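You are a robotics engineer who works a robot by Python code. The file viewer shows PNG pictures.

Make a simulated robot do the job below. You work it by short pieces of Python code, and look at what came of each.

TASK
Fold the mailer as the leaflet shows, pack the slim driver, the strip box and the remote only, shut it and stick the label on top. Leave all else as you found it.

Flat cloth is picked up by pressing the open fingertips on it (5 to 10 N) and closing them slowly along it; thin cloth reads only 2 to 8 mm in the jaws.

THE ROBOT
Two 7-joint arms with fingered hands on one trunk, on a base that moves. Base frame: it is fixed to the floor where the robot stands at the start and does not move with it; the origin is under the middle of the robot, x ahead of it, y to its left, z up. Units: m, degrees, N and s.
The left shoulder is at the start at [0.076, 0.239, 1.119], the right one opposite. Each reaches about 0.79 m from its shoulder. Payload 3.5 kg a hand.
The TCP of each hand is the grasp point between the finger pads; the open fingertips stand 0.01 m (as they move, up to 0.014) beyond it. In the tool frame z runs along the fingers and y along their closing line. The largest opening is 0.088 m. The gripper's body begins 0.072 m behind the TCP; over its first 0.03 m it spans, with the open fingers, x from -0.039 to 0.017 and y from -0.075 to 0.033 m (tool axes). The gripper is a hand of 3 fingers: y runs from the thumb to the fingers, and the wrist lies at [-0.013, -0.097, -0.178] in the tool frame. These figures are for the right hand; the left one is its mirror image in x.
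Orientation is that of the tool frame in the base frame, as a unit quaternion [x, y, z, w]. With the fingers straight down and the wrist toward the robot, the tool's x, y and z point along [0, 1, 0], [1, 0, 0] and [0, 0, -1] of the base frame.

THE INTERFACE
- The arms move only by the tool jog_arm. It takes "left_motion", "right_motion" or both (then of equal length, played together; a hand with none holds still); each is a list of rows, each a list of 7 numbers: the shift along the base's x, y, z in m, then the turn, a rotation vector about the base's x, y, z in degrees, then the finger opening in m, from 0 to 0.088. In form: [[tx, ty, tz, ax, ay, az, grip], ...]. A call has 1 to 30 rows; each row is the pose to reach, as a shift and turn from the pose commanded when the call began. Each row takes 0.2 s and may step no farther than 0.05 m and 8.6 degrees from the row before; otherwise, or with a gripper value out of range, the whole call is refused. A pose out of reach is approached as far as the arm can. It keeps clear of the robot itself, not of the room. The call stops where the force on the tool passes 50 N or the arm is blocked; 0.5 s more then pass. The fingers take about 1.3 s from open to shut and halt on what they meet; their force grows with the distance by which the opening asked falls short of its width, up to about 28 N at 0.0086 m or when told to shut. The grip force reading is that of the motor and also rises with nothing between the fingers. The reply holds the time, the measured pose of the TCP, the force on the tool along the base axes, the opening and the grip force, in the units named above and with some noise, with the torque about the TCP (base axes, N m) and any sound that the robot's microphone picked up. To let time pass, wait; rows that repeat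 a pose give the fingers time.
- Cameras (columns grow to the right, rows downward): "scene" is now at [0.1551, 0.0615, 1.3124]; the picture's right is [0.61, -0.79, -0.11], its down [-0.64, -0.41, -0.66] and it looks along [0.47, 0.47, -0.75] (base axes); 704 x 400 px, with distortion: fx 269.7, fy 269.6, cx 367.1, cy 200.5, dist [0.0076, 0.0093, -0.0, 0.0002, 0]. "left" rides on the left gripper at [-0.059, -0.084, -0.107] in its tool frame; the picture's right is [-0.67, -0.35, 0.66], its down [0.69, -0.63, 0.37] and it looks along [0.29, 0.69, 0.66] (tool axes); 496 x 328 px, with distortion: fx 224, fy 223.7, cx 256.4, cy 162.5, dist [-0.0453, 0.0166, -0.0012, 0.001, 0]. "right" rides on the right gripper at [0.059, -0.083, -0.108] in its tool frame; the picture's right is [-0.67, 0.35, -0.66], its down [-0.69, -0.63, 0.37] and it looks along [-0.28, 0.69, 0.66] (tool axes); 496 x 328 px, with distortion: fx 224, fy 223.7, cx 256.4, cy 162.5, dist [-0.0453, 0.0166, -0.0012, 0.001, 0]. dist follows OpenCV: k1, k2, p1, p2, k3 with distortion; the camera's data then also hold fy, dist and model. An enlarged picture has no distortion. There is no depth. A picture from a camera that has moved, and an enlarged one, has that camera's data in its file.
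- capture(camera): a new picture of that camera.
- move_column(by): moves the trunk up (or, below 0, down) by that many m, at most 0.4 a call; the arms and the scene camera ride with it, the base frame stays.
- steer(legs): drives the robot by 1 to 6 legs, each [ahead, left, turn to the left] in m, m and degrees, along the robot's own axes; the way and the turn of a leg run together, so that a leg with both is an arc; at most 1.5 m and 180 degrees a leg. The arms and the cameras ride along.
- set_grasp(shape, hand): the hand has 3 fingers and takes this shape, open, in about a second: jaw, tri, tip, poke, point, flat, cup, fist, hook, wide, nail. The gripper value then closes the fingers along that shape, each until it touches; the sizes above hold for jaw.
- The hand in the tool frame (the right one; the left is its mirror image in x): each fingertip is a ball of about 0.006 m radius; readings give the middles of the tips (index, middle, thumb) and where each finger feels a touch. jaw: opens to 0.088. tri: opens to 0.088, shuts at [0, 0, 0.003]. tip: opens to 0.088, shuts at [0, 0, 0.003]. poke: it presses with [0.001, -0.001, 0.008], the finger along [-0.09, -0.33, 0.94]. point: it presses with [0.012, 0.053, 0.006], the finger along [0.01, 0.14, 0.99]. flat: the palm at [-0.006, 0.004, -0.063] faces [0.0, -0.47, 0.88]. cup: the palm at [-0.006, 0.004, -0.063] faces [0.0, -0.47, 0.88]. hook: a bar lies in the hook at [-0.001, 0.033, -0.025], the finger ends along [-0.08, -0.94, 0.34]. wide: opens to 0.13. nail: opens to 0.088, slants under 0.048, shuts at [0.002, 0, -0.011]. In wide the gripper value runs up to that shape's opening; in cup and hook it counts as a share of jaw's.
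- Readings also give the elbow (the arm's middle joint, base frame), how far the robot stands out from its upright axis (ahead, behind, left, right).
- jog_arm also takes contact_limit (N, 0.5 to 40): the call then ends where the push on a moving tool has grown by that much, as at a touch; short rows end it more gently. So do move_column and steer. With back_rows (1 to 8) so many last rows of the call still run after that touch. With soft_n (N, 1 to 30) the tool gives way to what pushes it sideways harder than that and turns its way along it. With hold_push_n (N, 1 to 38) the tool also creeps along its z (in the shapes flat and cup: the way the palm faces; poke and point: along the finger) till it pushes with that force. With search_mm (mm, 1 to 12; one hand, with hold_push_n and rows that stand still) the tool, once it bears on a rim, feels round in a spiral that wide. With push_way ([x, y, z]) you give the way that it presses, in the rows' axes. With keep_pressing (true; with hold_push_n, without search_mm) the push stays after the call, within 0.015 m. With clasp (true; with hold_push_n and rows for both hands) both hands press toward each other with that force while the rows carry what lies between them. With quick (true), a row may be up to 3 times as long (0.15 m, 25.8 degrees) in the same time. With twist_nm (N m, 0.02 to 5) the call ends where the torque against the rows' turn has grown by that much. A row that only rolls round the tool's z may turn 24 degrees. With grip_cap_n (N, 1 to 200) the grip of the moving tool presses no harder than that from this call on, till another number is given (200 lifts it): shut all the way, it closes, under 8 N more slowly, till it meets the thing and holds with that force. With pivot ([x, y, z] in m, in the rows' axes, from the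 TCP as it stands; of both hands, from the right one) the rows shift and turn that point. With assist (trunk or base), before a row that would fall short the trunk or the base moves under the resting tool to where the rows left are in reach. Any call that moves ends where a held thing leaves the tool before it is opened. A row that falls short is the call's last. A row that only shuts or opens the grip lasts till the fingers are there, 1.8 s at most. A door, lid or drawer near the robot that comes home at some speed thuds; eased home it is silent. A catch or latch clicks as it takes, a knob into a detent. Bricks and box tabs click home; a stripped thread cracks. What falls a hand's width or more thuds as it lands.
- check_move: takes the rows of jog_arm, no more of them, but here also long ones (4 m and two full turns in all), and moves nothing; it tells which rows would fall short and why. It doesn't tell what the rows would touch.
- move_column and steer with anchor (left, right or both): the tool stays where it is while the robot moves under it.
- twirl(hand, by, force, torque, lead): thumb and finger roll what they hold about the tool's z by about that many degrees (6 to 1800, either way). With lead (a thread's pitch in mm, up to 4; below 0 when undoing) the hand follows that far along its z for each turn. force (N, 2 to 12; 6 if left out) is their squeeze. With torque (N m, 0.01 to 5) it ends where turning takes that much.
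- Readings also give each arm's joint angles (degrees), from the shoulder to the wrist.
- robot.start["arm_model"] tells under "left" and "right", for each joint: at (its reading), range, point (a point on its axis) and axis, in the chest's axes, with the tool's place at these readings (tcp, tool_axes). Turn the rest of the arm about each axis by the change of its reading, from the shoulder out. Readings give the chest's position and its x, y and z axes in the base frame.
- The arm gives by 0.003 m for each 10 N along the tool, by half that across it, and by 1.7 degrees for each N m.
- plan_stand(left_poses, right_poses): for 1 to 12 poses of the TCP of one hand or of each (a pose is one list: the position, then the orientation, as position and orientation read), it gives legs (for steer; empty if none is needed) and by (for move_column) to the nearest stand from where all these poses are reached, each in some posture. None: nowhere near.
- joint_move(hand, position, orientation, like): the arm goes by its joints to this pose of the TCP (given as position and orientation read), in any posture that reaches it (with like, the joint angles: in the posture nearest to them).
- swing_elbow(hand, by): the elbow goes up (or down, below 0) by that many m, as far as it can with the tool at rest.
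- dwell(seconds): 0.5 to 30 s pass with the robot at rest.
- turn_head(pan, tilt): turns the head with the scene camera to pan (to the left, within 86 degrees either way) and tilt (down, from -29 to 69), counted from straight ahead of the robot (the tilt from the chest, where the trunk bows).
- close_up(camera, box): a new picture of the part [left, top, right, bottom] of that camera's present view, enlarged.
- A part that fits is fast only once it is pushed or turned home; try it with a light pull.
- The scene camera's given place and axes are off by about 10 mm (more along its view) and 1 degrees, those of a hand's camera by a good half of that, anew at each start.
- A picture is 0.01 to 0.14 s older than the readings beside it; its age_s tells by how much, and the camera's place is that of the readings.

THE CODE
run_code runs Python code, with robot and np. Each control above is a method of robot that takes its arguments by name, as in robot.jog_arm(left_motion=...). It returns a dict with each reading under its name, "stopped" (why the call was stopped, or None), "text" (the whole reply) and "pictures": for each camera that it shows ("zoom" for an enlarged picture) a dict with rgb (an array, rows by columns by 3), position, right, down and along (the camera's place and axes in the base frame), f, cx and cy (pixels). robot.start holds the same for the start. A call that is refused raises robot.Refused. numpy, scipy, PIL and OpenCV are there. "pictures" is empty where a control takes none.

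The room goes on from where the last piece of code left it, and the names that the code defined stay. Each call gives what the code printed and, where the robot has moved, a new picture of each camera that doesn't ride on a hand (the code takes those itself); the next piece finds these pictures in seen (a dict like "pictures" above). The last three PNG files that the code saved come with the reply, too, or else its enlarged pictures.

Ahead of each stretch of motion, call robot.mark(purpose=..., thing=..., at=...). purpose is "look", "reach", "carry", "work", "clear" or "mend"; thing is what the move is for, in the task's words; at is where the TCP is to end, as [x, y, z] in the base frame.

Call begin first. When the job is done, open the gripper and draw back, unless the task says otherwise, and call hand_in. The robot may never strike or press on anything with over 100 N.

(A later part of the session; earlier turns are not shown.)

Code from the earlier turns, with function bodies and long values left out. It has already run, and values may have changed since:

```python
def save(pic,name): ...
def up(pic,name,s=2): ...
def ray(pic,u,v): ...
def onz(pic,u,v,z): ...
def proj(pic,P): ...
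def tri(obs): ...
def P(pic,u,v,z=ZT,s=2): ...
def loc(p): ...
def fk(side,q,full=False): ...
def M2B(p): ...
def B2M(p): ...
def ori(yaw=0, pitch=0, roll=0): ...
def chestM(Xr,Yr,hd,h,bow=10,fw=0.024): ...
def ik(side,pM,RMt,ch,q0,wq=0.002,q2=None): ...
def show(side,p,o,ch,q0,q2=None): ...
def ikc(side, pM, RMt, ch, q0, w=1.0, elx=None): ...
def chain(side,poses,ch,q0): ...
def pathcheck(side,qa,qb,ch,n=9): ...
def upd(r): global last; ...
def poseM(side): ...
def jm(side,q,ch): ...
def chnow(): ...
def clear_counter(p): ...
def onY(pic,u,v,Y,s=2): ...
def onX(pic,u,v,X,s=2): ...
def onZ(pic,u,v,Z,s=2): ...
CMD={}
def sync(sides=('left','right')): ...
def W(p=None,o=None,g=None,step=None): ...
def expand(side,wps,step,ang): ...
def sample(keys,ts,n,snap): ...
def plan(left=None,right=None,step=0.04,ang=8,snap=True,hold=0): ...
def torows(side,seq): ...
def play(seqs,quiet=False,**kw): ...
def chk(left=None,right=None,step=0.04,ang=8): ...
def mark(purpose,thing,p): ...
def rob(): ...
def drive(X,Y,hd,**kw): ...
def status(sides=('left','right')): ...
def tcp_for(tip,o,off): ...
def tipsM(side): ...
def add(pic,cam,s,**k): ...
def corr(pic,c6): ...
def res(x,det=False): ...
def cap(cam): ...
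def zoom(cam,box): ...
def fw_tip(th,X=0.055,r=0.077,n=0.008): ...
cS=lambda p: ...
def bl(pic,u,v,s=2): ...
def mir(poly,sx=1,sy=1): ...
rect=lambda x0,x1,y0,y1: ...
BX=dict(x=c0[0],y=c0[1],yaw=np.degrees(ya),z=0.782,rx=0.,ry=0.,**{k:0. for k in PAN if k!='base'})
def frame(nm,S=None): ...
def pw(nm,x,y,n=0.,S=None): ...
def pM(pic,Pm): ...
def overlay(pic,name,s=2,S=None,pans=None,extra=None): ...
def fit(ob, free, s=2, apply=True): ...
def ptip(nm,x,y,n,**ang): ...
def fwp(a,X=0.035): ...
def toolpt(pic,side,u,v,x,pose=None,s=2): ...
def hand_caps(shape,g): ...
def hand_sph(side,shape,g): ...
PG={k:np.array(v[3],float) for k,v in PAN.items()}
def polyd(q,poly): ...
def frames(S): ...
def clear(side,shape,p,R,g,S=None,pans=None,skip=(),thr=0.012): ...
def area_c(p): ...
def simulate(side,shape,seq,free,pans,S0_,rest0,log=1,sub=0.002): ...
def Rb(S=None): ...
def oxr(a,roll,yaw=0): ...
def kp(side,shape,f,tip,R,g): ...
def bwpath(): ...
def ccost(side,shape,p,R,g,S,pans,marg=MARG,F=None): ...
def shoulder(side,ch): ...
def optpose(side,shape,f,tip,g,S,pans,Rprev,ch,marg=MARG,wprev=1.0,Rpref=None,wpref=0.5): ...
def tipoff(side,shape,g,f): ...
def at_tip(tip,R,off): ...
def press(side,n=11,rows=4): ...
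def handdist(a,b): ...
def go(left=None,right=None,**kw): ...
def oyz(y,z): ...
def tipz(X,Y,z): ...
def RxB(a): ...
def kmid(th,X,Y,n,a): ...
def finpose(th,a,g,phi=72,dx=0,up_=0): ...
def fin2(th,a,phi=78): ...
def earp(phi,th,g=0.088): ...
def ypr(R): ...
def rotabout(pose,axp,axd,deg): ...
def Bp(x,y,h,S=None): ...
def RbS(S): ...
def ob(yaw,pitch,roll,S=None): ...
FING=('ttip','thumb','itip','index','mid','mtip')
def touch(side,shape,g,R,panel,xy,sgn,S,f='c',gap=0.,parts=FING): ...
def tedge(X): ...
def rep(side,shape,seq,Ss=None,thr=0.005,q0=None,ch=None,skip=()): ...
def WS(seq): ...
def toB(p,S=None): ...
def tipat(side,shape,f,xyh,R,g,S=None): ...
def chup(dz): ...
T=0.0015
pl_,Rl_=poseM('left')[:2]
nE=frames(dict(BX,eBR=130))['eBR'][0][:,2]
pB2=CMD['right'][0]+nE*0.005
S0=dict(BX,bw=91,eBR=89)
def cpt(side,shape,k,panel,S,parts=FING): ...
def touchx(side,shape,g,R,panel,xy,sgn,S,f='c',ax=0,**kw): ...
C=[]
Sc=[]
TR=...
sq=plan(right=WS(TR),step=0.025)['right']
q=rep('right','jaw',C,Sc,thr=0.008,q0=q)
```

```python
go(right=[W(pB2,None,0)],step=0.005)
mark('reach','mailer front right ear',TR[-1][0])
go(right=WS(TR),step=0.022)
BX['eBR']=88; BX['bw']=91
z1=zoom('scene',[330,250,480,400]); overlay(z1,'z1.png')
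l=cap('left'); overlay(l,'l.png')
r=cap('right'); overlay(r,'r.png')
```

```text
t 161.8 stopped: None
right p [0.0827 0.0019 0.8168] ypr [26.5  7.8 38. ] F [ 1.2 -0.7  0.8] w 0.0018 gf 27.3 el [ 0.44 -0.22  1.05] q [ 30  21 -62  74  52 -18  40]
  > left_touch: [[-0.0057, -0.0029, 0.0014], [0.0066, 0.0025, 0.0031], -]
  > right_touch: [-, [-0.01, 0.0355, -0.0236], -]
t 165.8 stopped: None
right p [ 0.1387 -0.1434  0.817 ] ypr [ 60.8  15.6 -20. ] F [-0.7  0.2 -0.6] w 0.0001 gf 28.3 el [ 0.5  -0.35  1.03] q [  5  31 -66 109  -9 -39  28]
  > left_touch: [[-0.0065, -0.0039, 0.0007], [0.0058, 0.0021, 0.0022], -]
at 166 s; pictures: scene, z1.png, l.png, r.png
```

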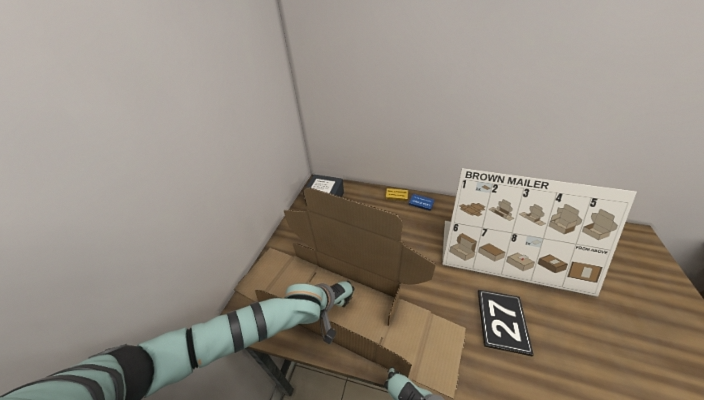

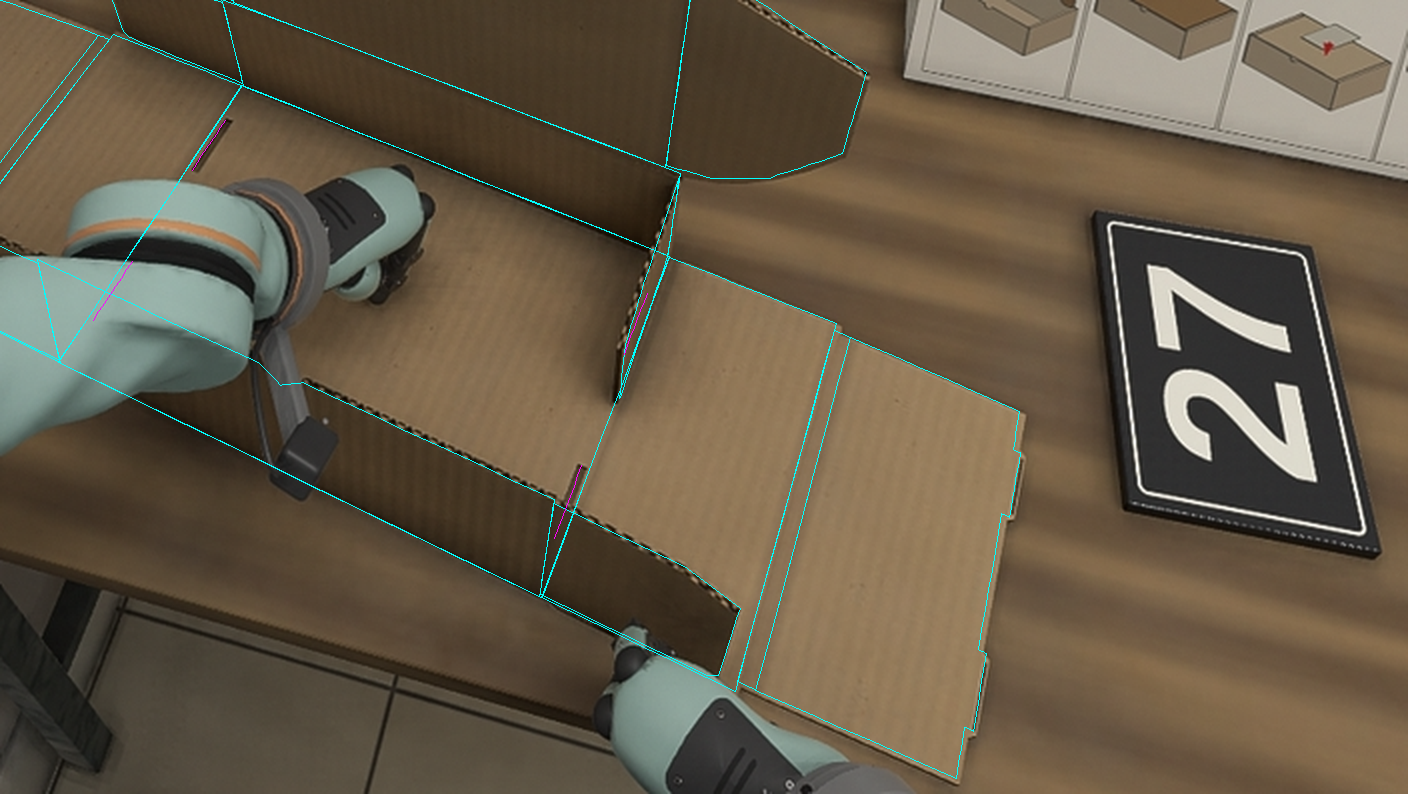

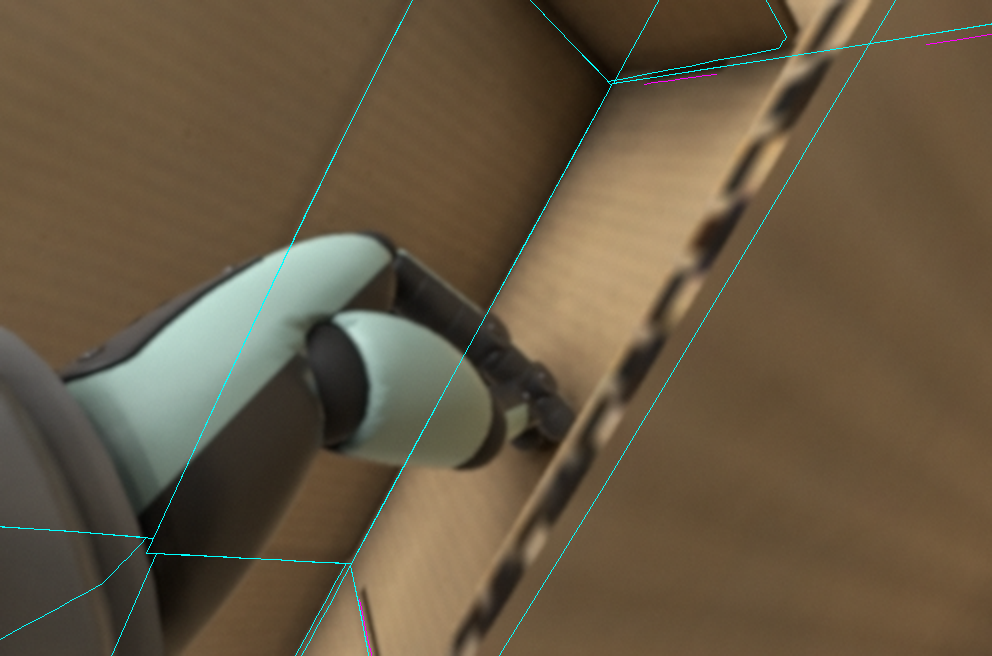

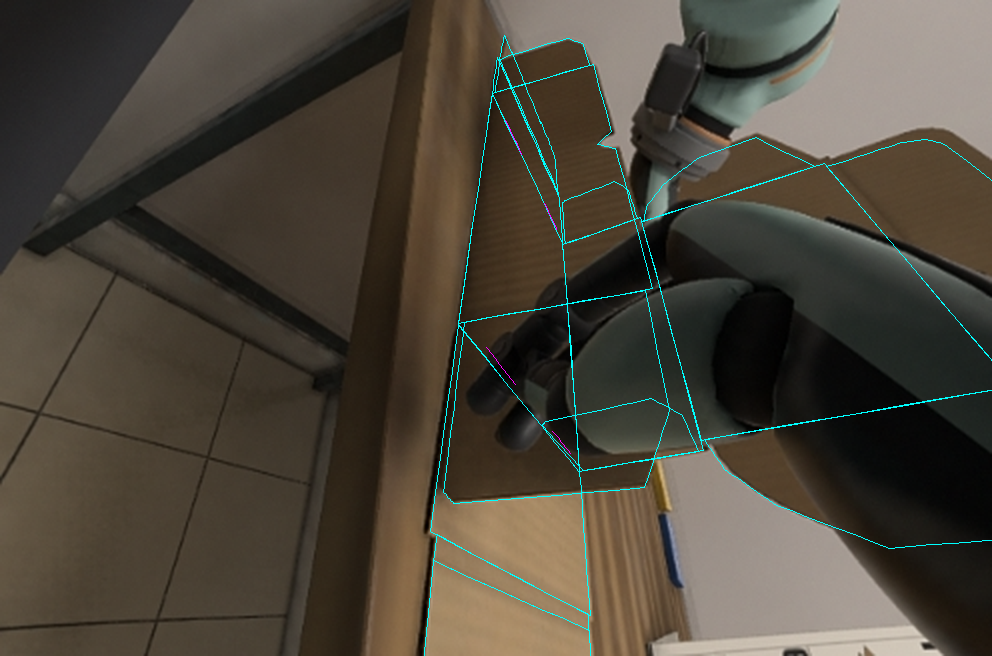

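```python
BX['eBR']=90
mark('work','mailer front right ear',C[-1][0])
go(right=WS(C),step=0.011,ang=6,hold=1)
BX['eFR']=134; BX['fw']=91
z1=zoom('scene',[330,250,480,400]); overlay(z1,'z1.png')
r=cap('right'); overlay(r,'r.png')
```

```text
t 169.4 stopped: stopped in row 17 (right hand): the force on the tool passed its limit at 52 N (the readings are from after the stop); the commanded pose is now the measured one
right p [ 0.0868 -0.063   0.8172] ypr [59.9 21.1  7.3] F [ 1.  -3.3  1.3] w 0.0001 gf 10.1 el [ 0.48 -0.22  1.07] q [ 31  30 -76  89  18 -15  38]
  > left_touch: [-, [0.007, 0.0039, 0.0023], -]
at 169 s; hardest force stop 52 N; pictures: scene, z1.png, r.png
```

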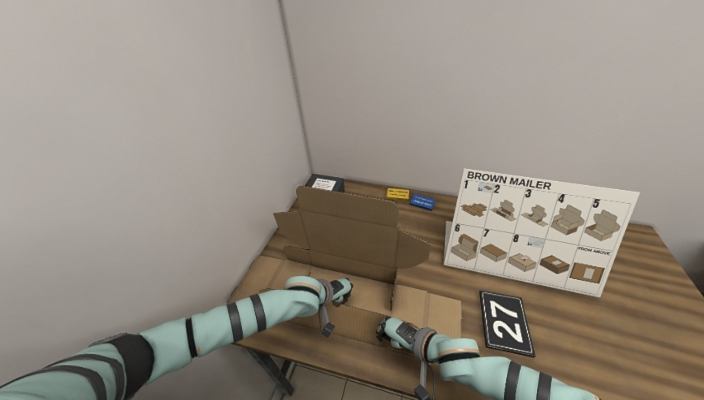

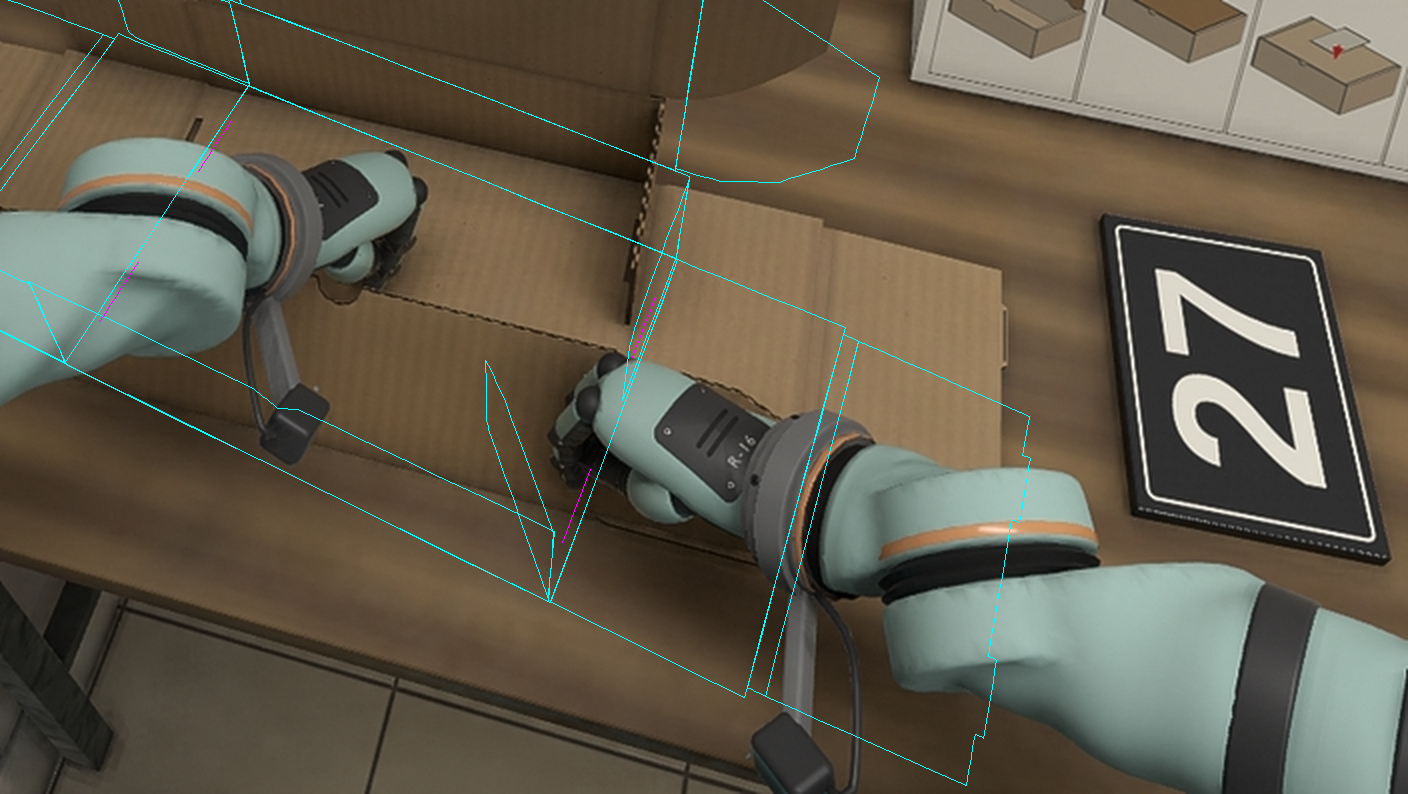

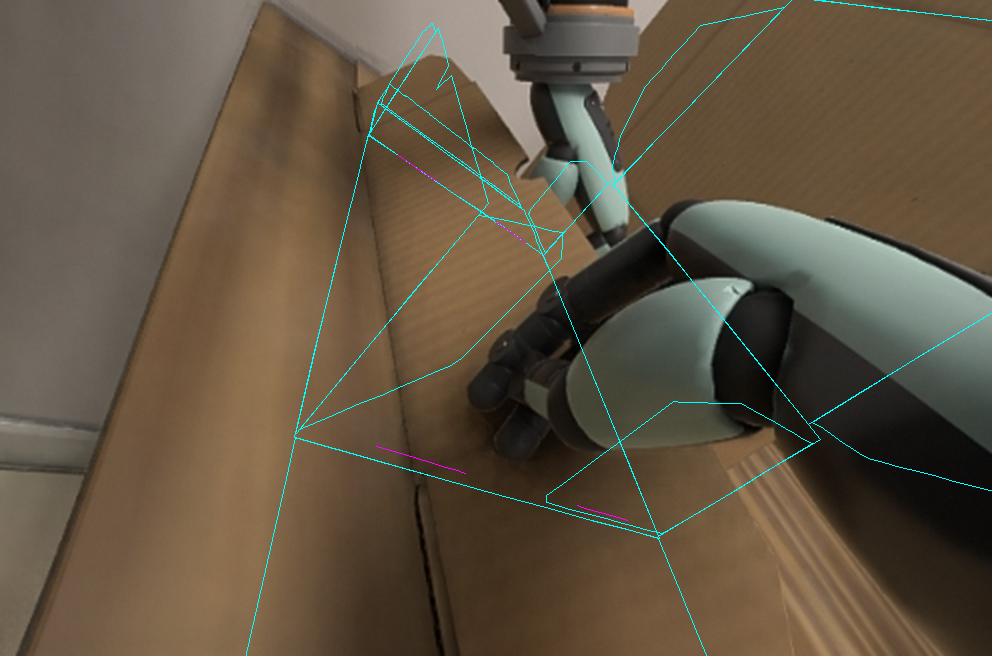

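```python
status(); print(last['text'][:1500])
z1=zoom('scene',[220,170,480,400]); up(z1,'z1.png')
l=cap('left'); up(l,'l.png')
```

```text
t 169.4 stopped: stopped in row 17 (right hand): the force on the tool passed its limit at 52 N (the readings are from after the stop); the commanded pose is now the measured one
left p [-0.0388  0.0176  0.7913] ypr [-28.8   2.6   3.6] F [1.7 1.  5.9] w 0.0 gf 27.5 el [-0.27 -0.28  1.06] q [ 19  37 -51  91  28 -46  40]
right p [ 0.0868 -0.063   0.8172] ypr [59.9 21.1  7.3] F [ 1.  -3.3  1.3] w 0.0001 gf 10.1 el [ 0.48 -0.22  1.07] q [ 31  30 -76  89  18 -15  38]
  > left_touch: [-, [0.007, 0.0039, 0.0023], -]
time_s: 169.4
left_position: [0.55, 0.4644, 0.7913]
left_orientation: [0.728, 0.685, 0.039, -0.005]
left_force: [1.6, -1.1, 5.9]
left_moment: [0.0, -0.01, -0.02]
left_width: 0.0
left_gripper_force: 27.5
left_shape: jaw
left_fingertips: [[-0.0042, -0.0055, 0.0001], [0.0096, 0.0009, 0.0019], [0.0023, 0.0097, -0.0031]]
left_touch: [-, [0.007, 0.0039, 0.0023], -]
left_joint angles: [19.2, 36.7, -50.9, 90.6, 28.4, -45.8, 39.8]
left_elbow: [0.1852, 0.5455, 1.0623]
right_position: [0.531, 0.3163, 0.8172]
right_orientation: [0.052, 0.98, 0.185, -0.055]
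right_force: [-2.6, -2.3, 1.3]
right_moment: [-0.02, -0.05, -0.04]
right_width: 0.0001
right_gripper_force: 10.1
right_shape: jaw
right_fingertips: [[0.0041, 0.0013, 0.0006], [-0.0078, -0.0094, -0.003], [-0.0005, 0.0138, -0.005]]
right_joint angles: [31.3, 29.7, -75.7, 89.4, 18.2, -14.7, 38.5]
right_elbow: [0.5571, -0.1032, 1.0674]
right joints allow a turn about the tool's z of: [60.0, -180.0]
trunk travel left (down, up): [-0.372, 0.083]
robot x, y, heading: [0.2406, 0.1346, 25.6]
stands out: [0.463, 0.248, 0.476, 0.412]
chest position: [0.2192, 0.1249, 1.297]
chest axes: [[0.9009, 0.4336, -0.0211], [-0.4338, 0.901, -0.0034], [0.0175, 0.0122, 0.9998]]
head pan, tilt: [11.9, 42.0]
stops so far: 4, the hardest at 52 N
stopped in row 17 (right hand): the force on the tool passed its limit at 52 N (the readings are from after the stop); the commanded pose is now the measured one
at 169 s; pictures: z1.png, l.png
```

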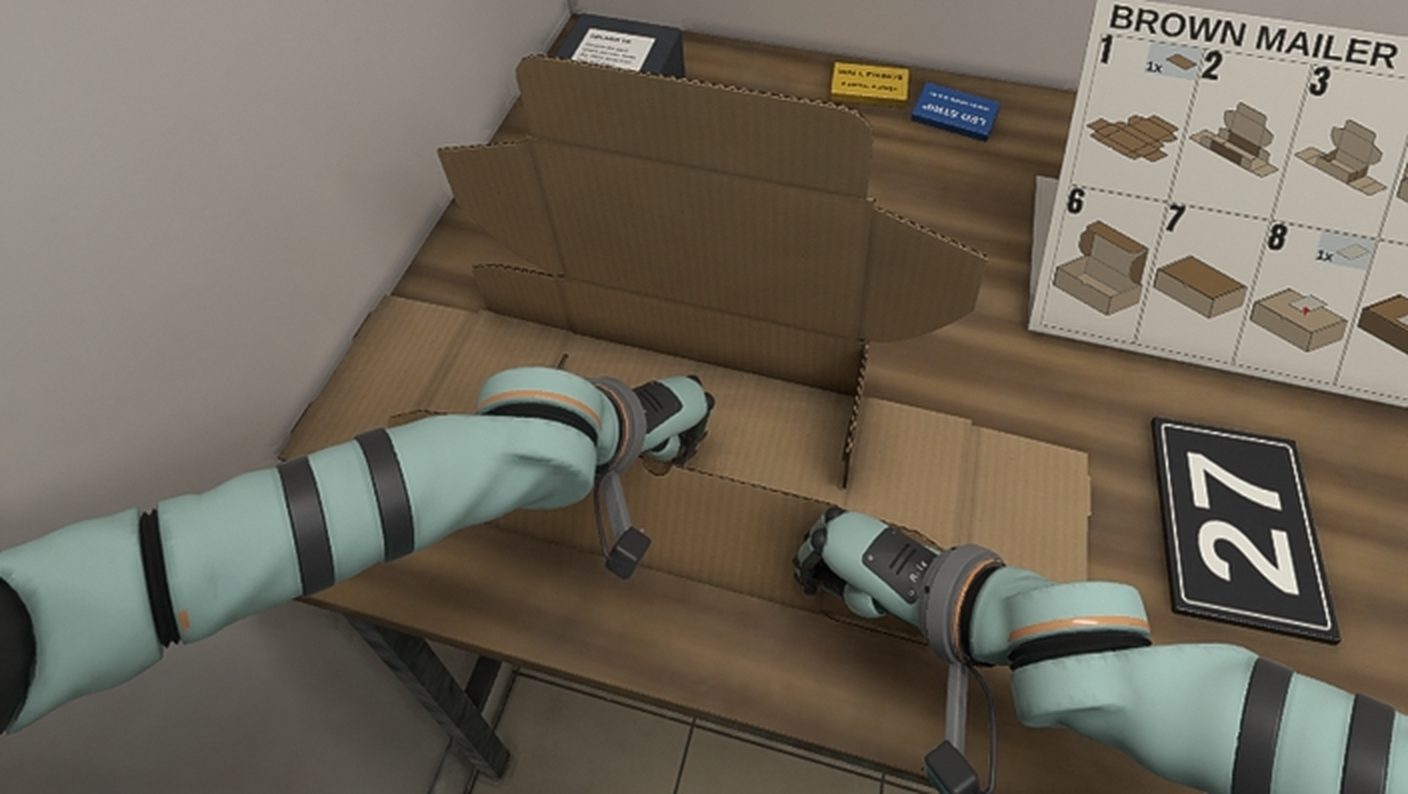

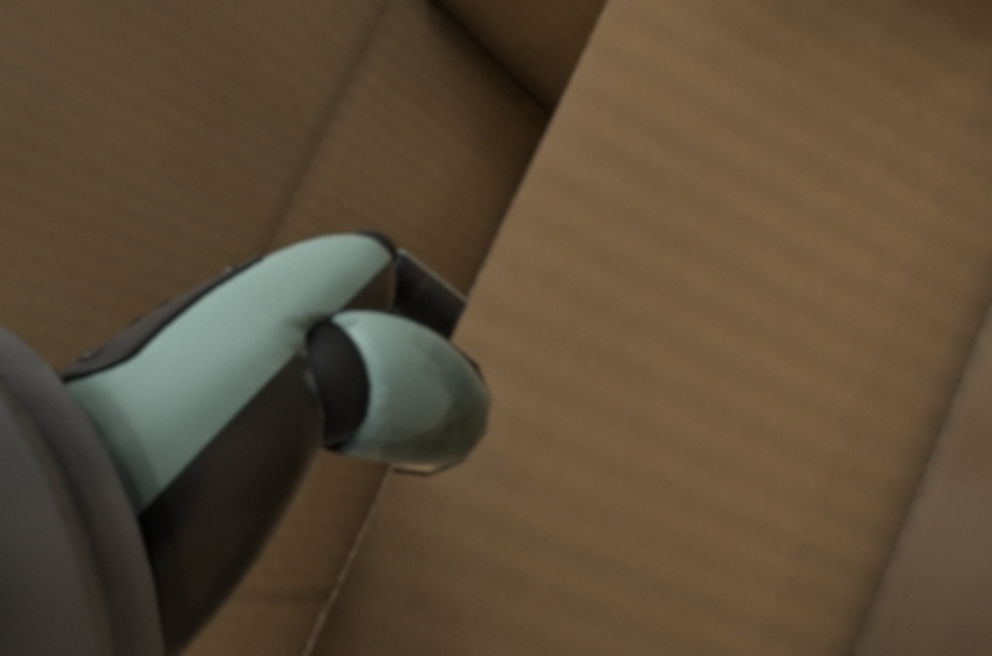

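```python
BX.update(yaw=-2,x=-0.035,y=0.02,fw=130,eFR=0)
ob_=[(z1,'iL',(-0.313,0.0805,T),(388,295)),(z1,'iL',(-0.313,-0.0805,T),(279,459)),(z1,'iR',(0.313,0.0805,T),(1088,453)),(z1,'sR',(0.2205,0.0875,T),(971,420)),
(z1,'wL',(-0.2,0.309),(439,150)),(z1,'wR',(0.2,0.309),(986,259)),(z1,'lid',(0.1227,0.343),(873,200)),(z1,'bw',(0.13,0.174),(867,340)),(z1,'eBL',(-0.212,0.157),(474,268)),
(z1,'fw',(0.011,-0.1735),(676,467)),(z1,'fw',(0.13,-0.1735),(842,502)),(z1,'base',(-0.127,0.0635,T),(566,356)),(z1,'eBR',(0.212,0.095),(845,485))]
fit(ob_,['x','y','yaw','bw','fw','wR','eBR','lid'])
overlay(z1,'z1.png'); r=cap('right'); overlay(r,'r.png')
print(toB(poseM('right')[0]),toB(poseM('left')[0]))
```

```text
{'x': -0.0353, 'y': 0.0195, 'yaw': -1.206, 'bw': 90.9405, 'fw': 125.3527, 'wR': 2.6143, 'eBR': 90.0107, 'lid': 0.8701} res mm [-3.   0.9 -0.1 -0.1 -1.7 -0.  -0.4 -0.7  1.6  0.2  1.6  0.2  2.9  0.8
  2.2  0.3 -1.  -0.6  0.3 -2.2 -2.2  1.4  0.3 -1.3 -0.   0.2]
[ 0.1238 -0.0799  0.0352] [-0.0035 -0.0019  0.0093]
at 169 s; pictures: z1.png, r.png
```

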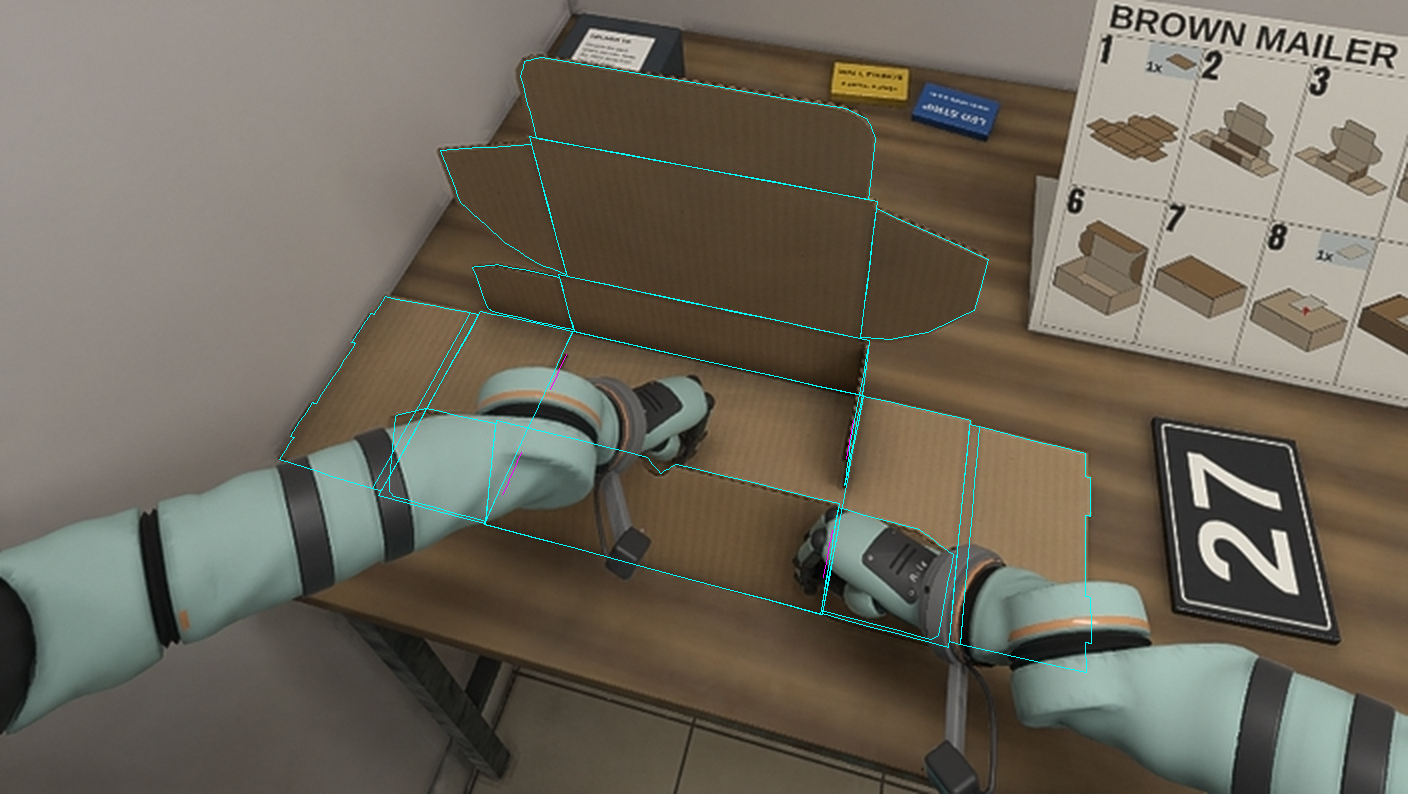

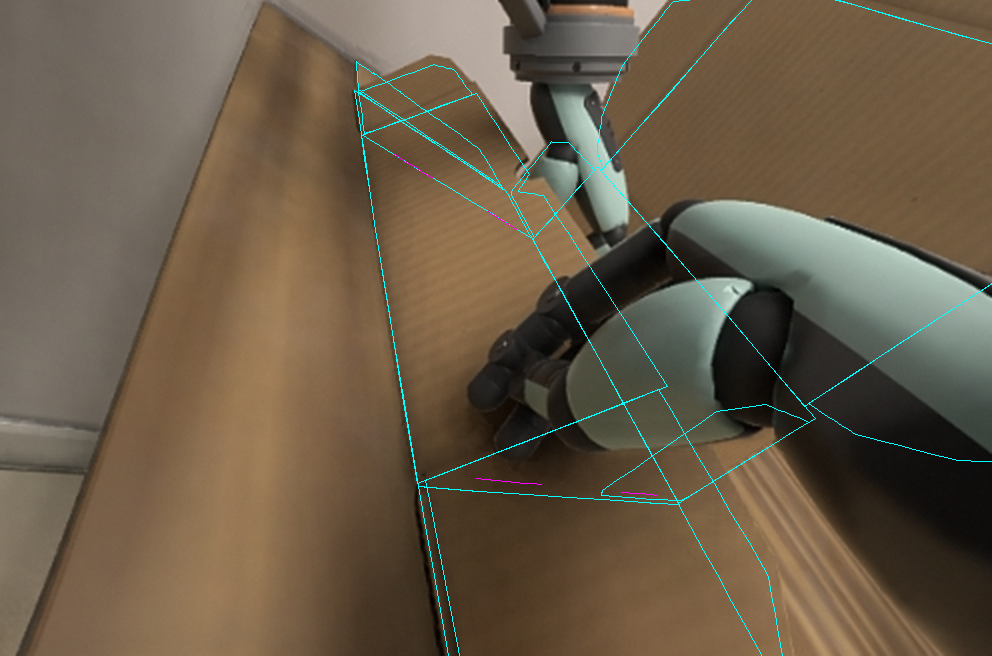

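```python
sync()
mark('mend','mailer front right ear',Bp(0.2,-0.135,0.04))
pr=poseM('right')[0]
go(right=[W(pr+Rb()@np.array([0.02,-0.04,0.003]),ob(70,18,-5),0.004),W(Bp(0.215,-0.135,0.04),ob(72,16,-20),0.004)],step=0.02)
BX['fw']=102
z1=zoom('scene',[220,170,480,400]); overlay(z1,'z1.png')
r=cap('right'); overlay(r,'r.png'); status(['left'])
```

```text
t 171.9 stopped: None
right p [ 0.1832 -0.1214  0.8206] ypr [ 71.   15.7 -19.9] F [0.5 0.2 0.1] w 0.0004 gf 0.0 el [ 0.55 -0.29  1.07] q [ 18  44 -73 110  -3 -26  27]
t 171.9 stopped: None
left p [-0.0349  0.0183  0.7911] ypr [-28.7   3.    4.4] F [-0.9 -0.7  4.9] w 0.0 gf 28.0 el [-0.26 -0.28  1.06] q [ 19  36 -51  90  27 -46  40]
at 172 s; pictures: scene, z1.png, r.png
```

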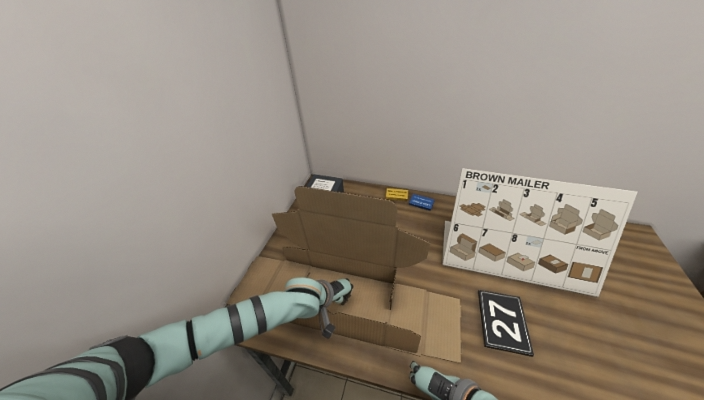

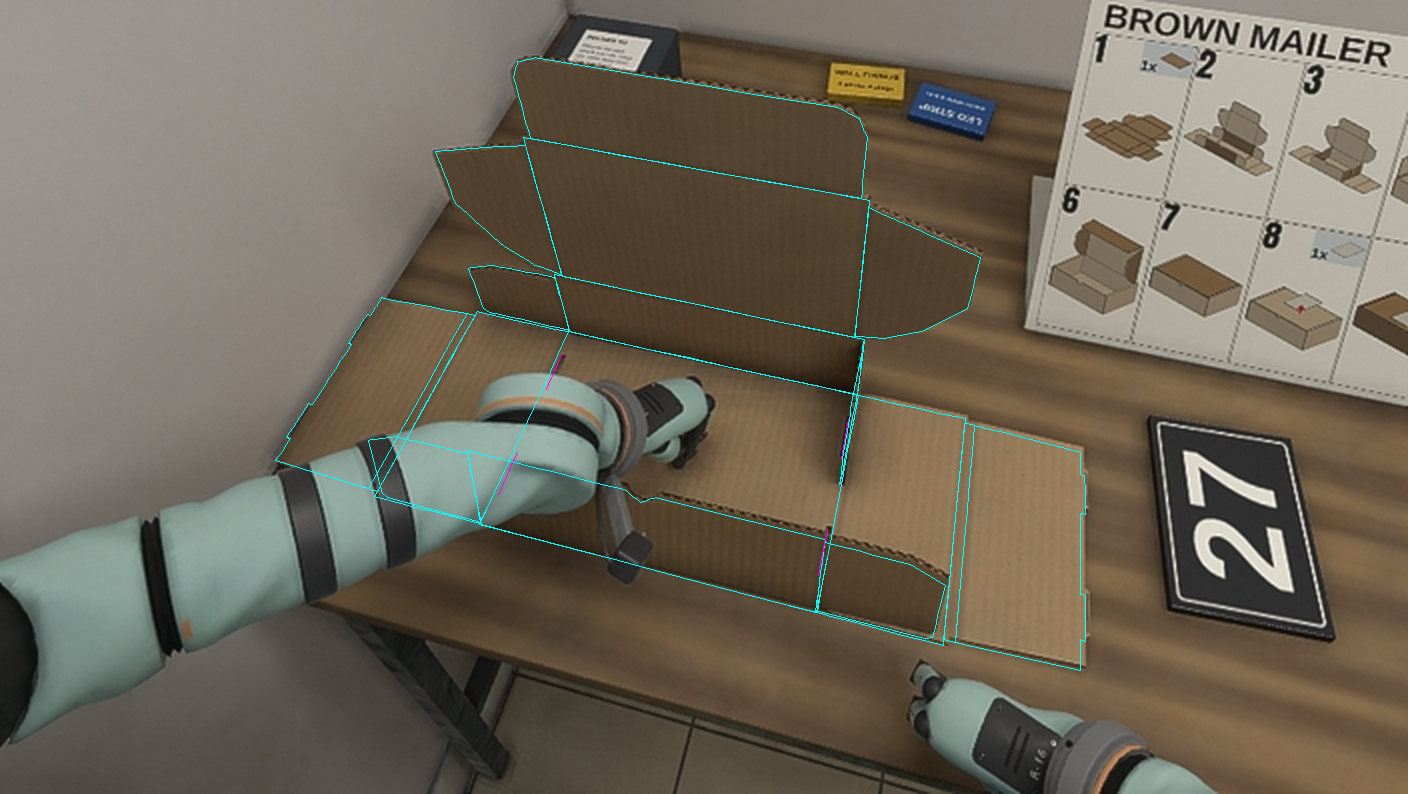

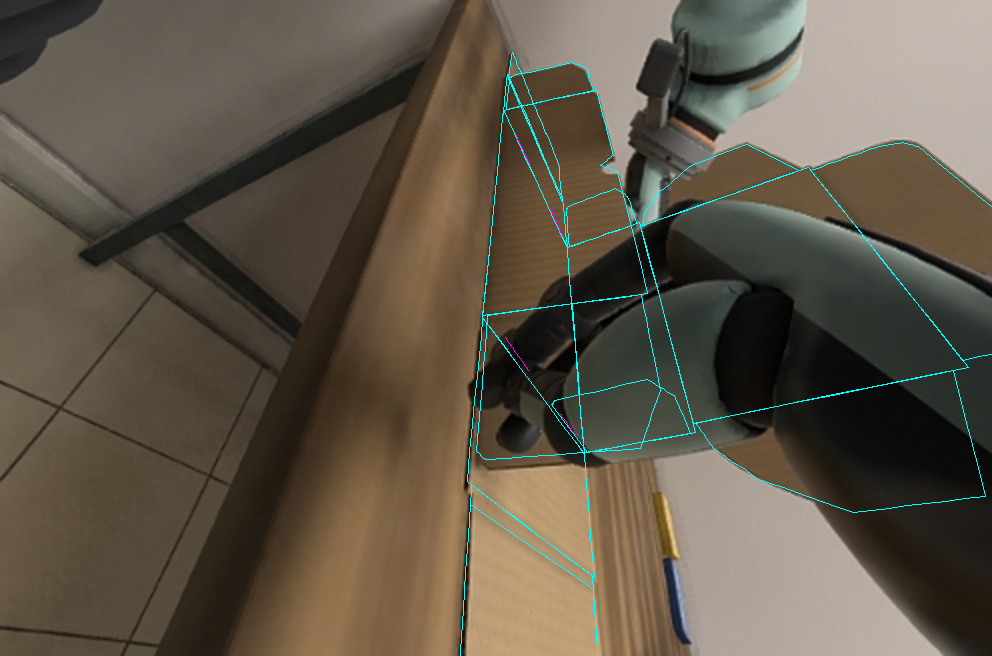

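```python
BX.update(x=-0.0335,y=0.021,yaw=-0.7,fw=105)
Ra=ob(-25,-10,3); pa=Bp(0.003,-0.034,0.0105)
Rc=ob(-25,16,8); pc=Bp(0.001,-0.044,0.0115)
rep('left','jaw',[(pa,Ra,0)],thr=0.015,skip=('itip','ttip','mtip'))
for f_ in (76,80,84): rep('left','jaw',[(pc,Rc,0)],[dict(BX,fw=f_)],thr=0.01,skip=('itip','ttip','mtip'))
rep('left','jaw',[(pc+[0.033,0,0],Rc,0)],thr=0.0)
# reference: the earlier prop gave fw=82-83
Sx=dict(BX,x=-0.0288,y=0.0032,yaw=-10.76,fw=82.5); print(clear('left','jaw',np.array([0.0341,-0.0534,0.7928]),ori(-26.1,14.1,9.4),0,Sx,pans=['fw']))
```

```text
0 [-0.031 -0.013  0.792] g0.000 [ 17  32 -45  92  40 -68  40]  el [-0.24 -0.28  1.05] mid/base:8.5 index/base:7.8 thumb/fw:4.3 mid/table:11.5 index/table:10.8
0 [-0.033 -0.023  0.794] g0.000 [  2  33 -42  97  -3 -34  45]  el [-0.26 -0.37  1.03] thumb/fw:3.1 wrist/fw:-6.9 palm/fw:1.9
0 [-0.033 -0.023  0.794] g0.000 [  2  33 -42  97  -3 -34  45]  el [-0.26 -0.37  1.03] thumb/fw:0.2 wrist/fw:-5.0 palm/fw:-0.6
0 [-0.033 -0.023  0.794] g0.000 [  2  33 -42  97  -3 -34  45]  el [-0.26 -0.37  1.03] thumb/fw:-2.6 wrist/fw:-2.0 palm/fw:-2.4
0 [-0.    -0.023  0.794] g0.000 [  5  31 -47  97  -7 -39  52]  el [-0.24 -0.35  1.03] ttip/base:-0.9 thumb/fw:-9.1 palm/fw:-8.2
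{('thumb', 'fw'): -2.2, ('wrist', 'fw'): -0.3, ('palm', 'fw'): -1.3, ('itip', 'table'): 3.7, ('mtip', 'table'): 6.0, ('ttip', 'table'): 1.6}
at 172 s; pictures: none, as the robot has not moved
```

```python
Rc=ob(-25,14,8)
pl0=poseM('left')[0]; sync(['left'])
mark('mend','mailer front wall (prop it upright)',pc+[0.033,0,0])
go(left=[W(pl0+[0,-0.002,0.008],None,0),W(pa+[0,0,0.006],Ra,0),W(pa+[0,0,-0.001],Ra,0)],step=0.02,hold=1)
press('left',16,3)
p_=poseM('left')[0]
go(left=[W(p_+np.array([0.032,-0.006,0.001]),Rc,0)],ang=4.5,hold=2,hold_push_n=20,keep_pressing=True,push_way=[0,0,-1]); sync(['left'])
BX['x']+=0.032; BX['fw']=84
z1=zoom('scene',[220,170,480,400]); overlay(z1,'z1.png')
r=cap('right'); overlay(r,'r.png')
```

```text
t 173.0 stopped: None
left p [-0.0299 -0.0141  0.7899] ypr [-25.9 -10.2   2.7] F [0.6 1.4 4.3] w 0.0 gf 28.5 el [-0.25 -0.27  1.06] q [ 21  35 -51  93  40 -66  46]
t 173.7 stopped: None
left p [-0.0305 -0.0118  0.7895] ypr [-26.  -10.2   3. ] F [-0.4  0.4 14.1] w 0.0 gf 28.1 el [-0.25 -0.26  1.06] q [ 21  34 -51  92  40 -65  45]
  > left_touch: [-, [0.007, 0.0034, 0.0021], -]
t 175.8 stopped: None
left p [-0.0011 -0.0216  0.7923] ypr [-26.   12.4   7.5] F [-6.7 -0.2 20.2] w 0.0 gf 28.0 el [-0.24 -0.34  1.03] q [  7  30 -48  97   0 -44  50]
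  > left_touch: [-, -, [-0.0092, -0.0294, -0.0765]]
at 176 s; pictures: scene, z1.png, r.png
```

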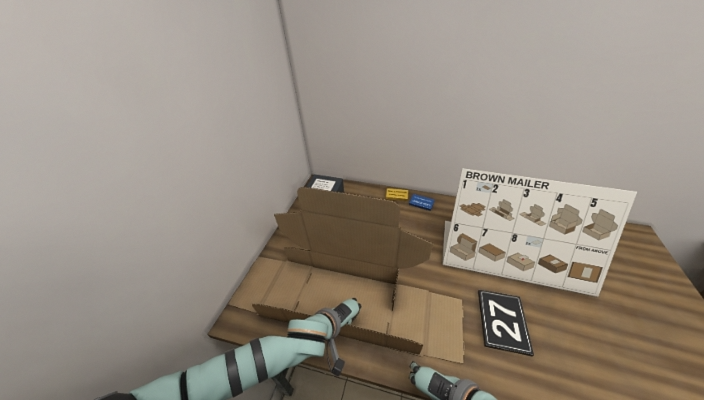

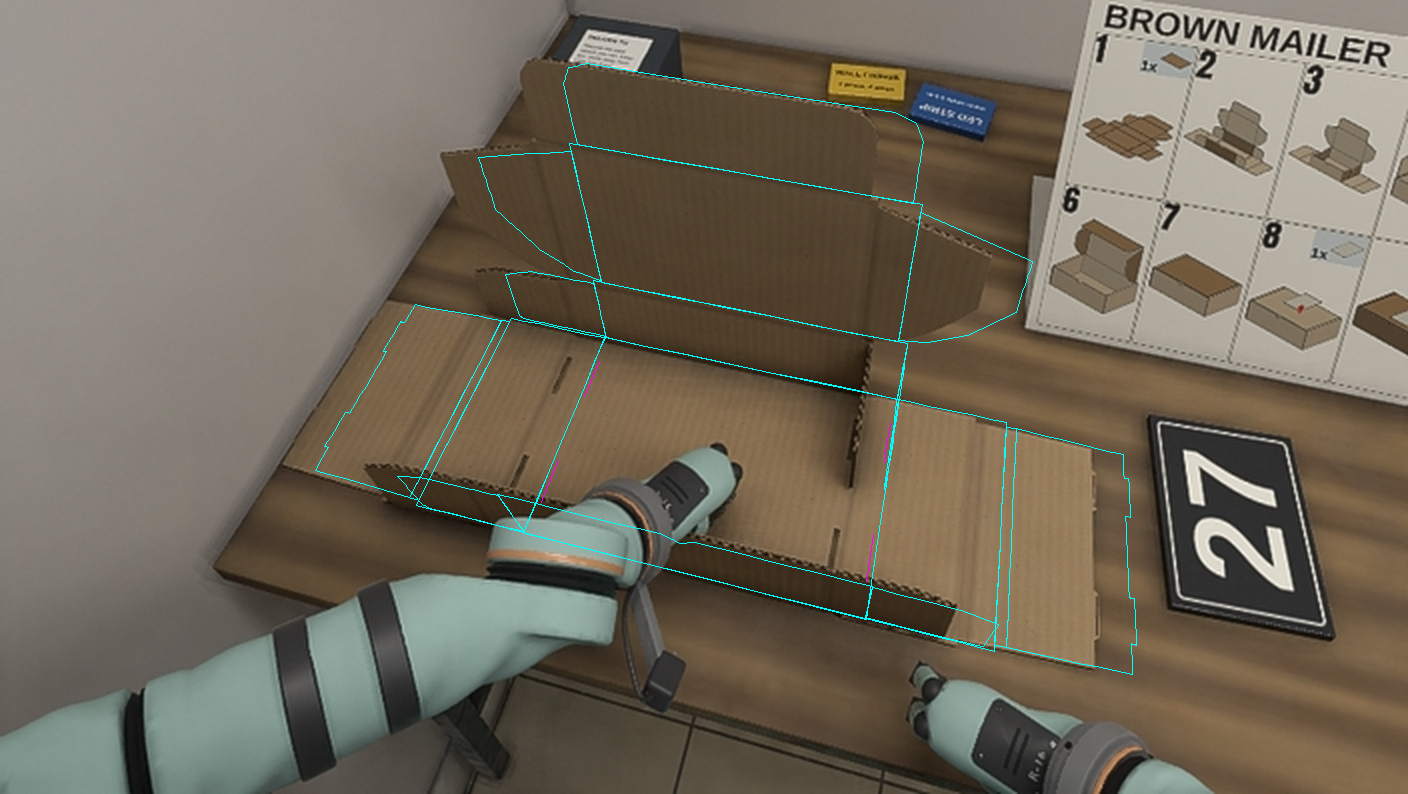

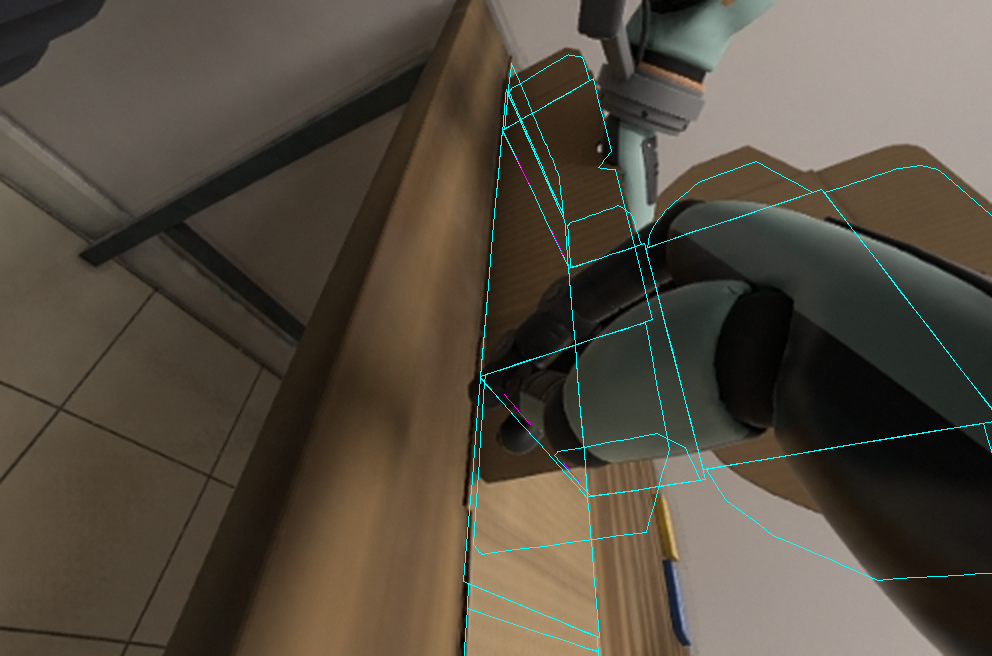

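```python
BX['x']-=0.027
ob_=[(z1,'iL',(-0.313,0.0805,T),(388,300)),(z1,'iL',(-0.313,-0.0805,T),(283,465)),(z1,'iR',(0.313,0.0805,T),(1092,449)),(z1,'iR',(0.313,-0.0805,T),(1094,665)),(z1,'sR',(0.2205,0.0875,T),(977,417)),
(z1,'wL',(-0.2,0.309),(442,153)),(z1,'wR',(0.2,0.309),(991,255)),(z1,'bw',(0.13,0.174),(871,340)),(z1,'eBL',(-0.212,0.157),(476,271)),
(z1,'eFR',(0.212,-0.157),(956,604)),(z1,'eFL',(-0.212,-0.157),(364,468)),(z1,'base',(-0.127,0.0635,T),(569,359)),(z1,'base',(0.127,-0.029,T),(836,530)),(z1,'eBR',(0.212,0.095),(850,485)),(r,'eFR',(0.212,-0.093),(482,481))]
fit(ob_,['x','y','yaw','bw','fw','wR','eBR','lid','eFR'])
overlay(z1,'z1.png'); overlay(r,'r.png'); print(toB(poseM('left')[0]))
```

```text
{'x': -0.0284, 'y': 0.019, 'yaw': -0.662, 'bw': 91.2402, 'fw': 86.5942, 'wR': 1.5423, 'eBR': 89.7413, 'lid': 0.3595, 'eFR': 3.0661} res mm [-1.2  0.6 -0.3 -0.2 -2.6  0.2 -1.   1.8 -3.  -0.   1.2  0.7  0.4  0.
  1.5 -0.1 -0.9  0.3  0.6  1.   0.1 -0.9  0.4 -1.6  1.5 -0.4  0.1 -0.4
  1.3  2.3]
[ 0.0277 -0.0403  0.0103]
at 176 s; pictures: z1.png, r.png
```

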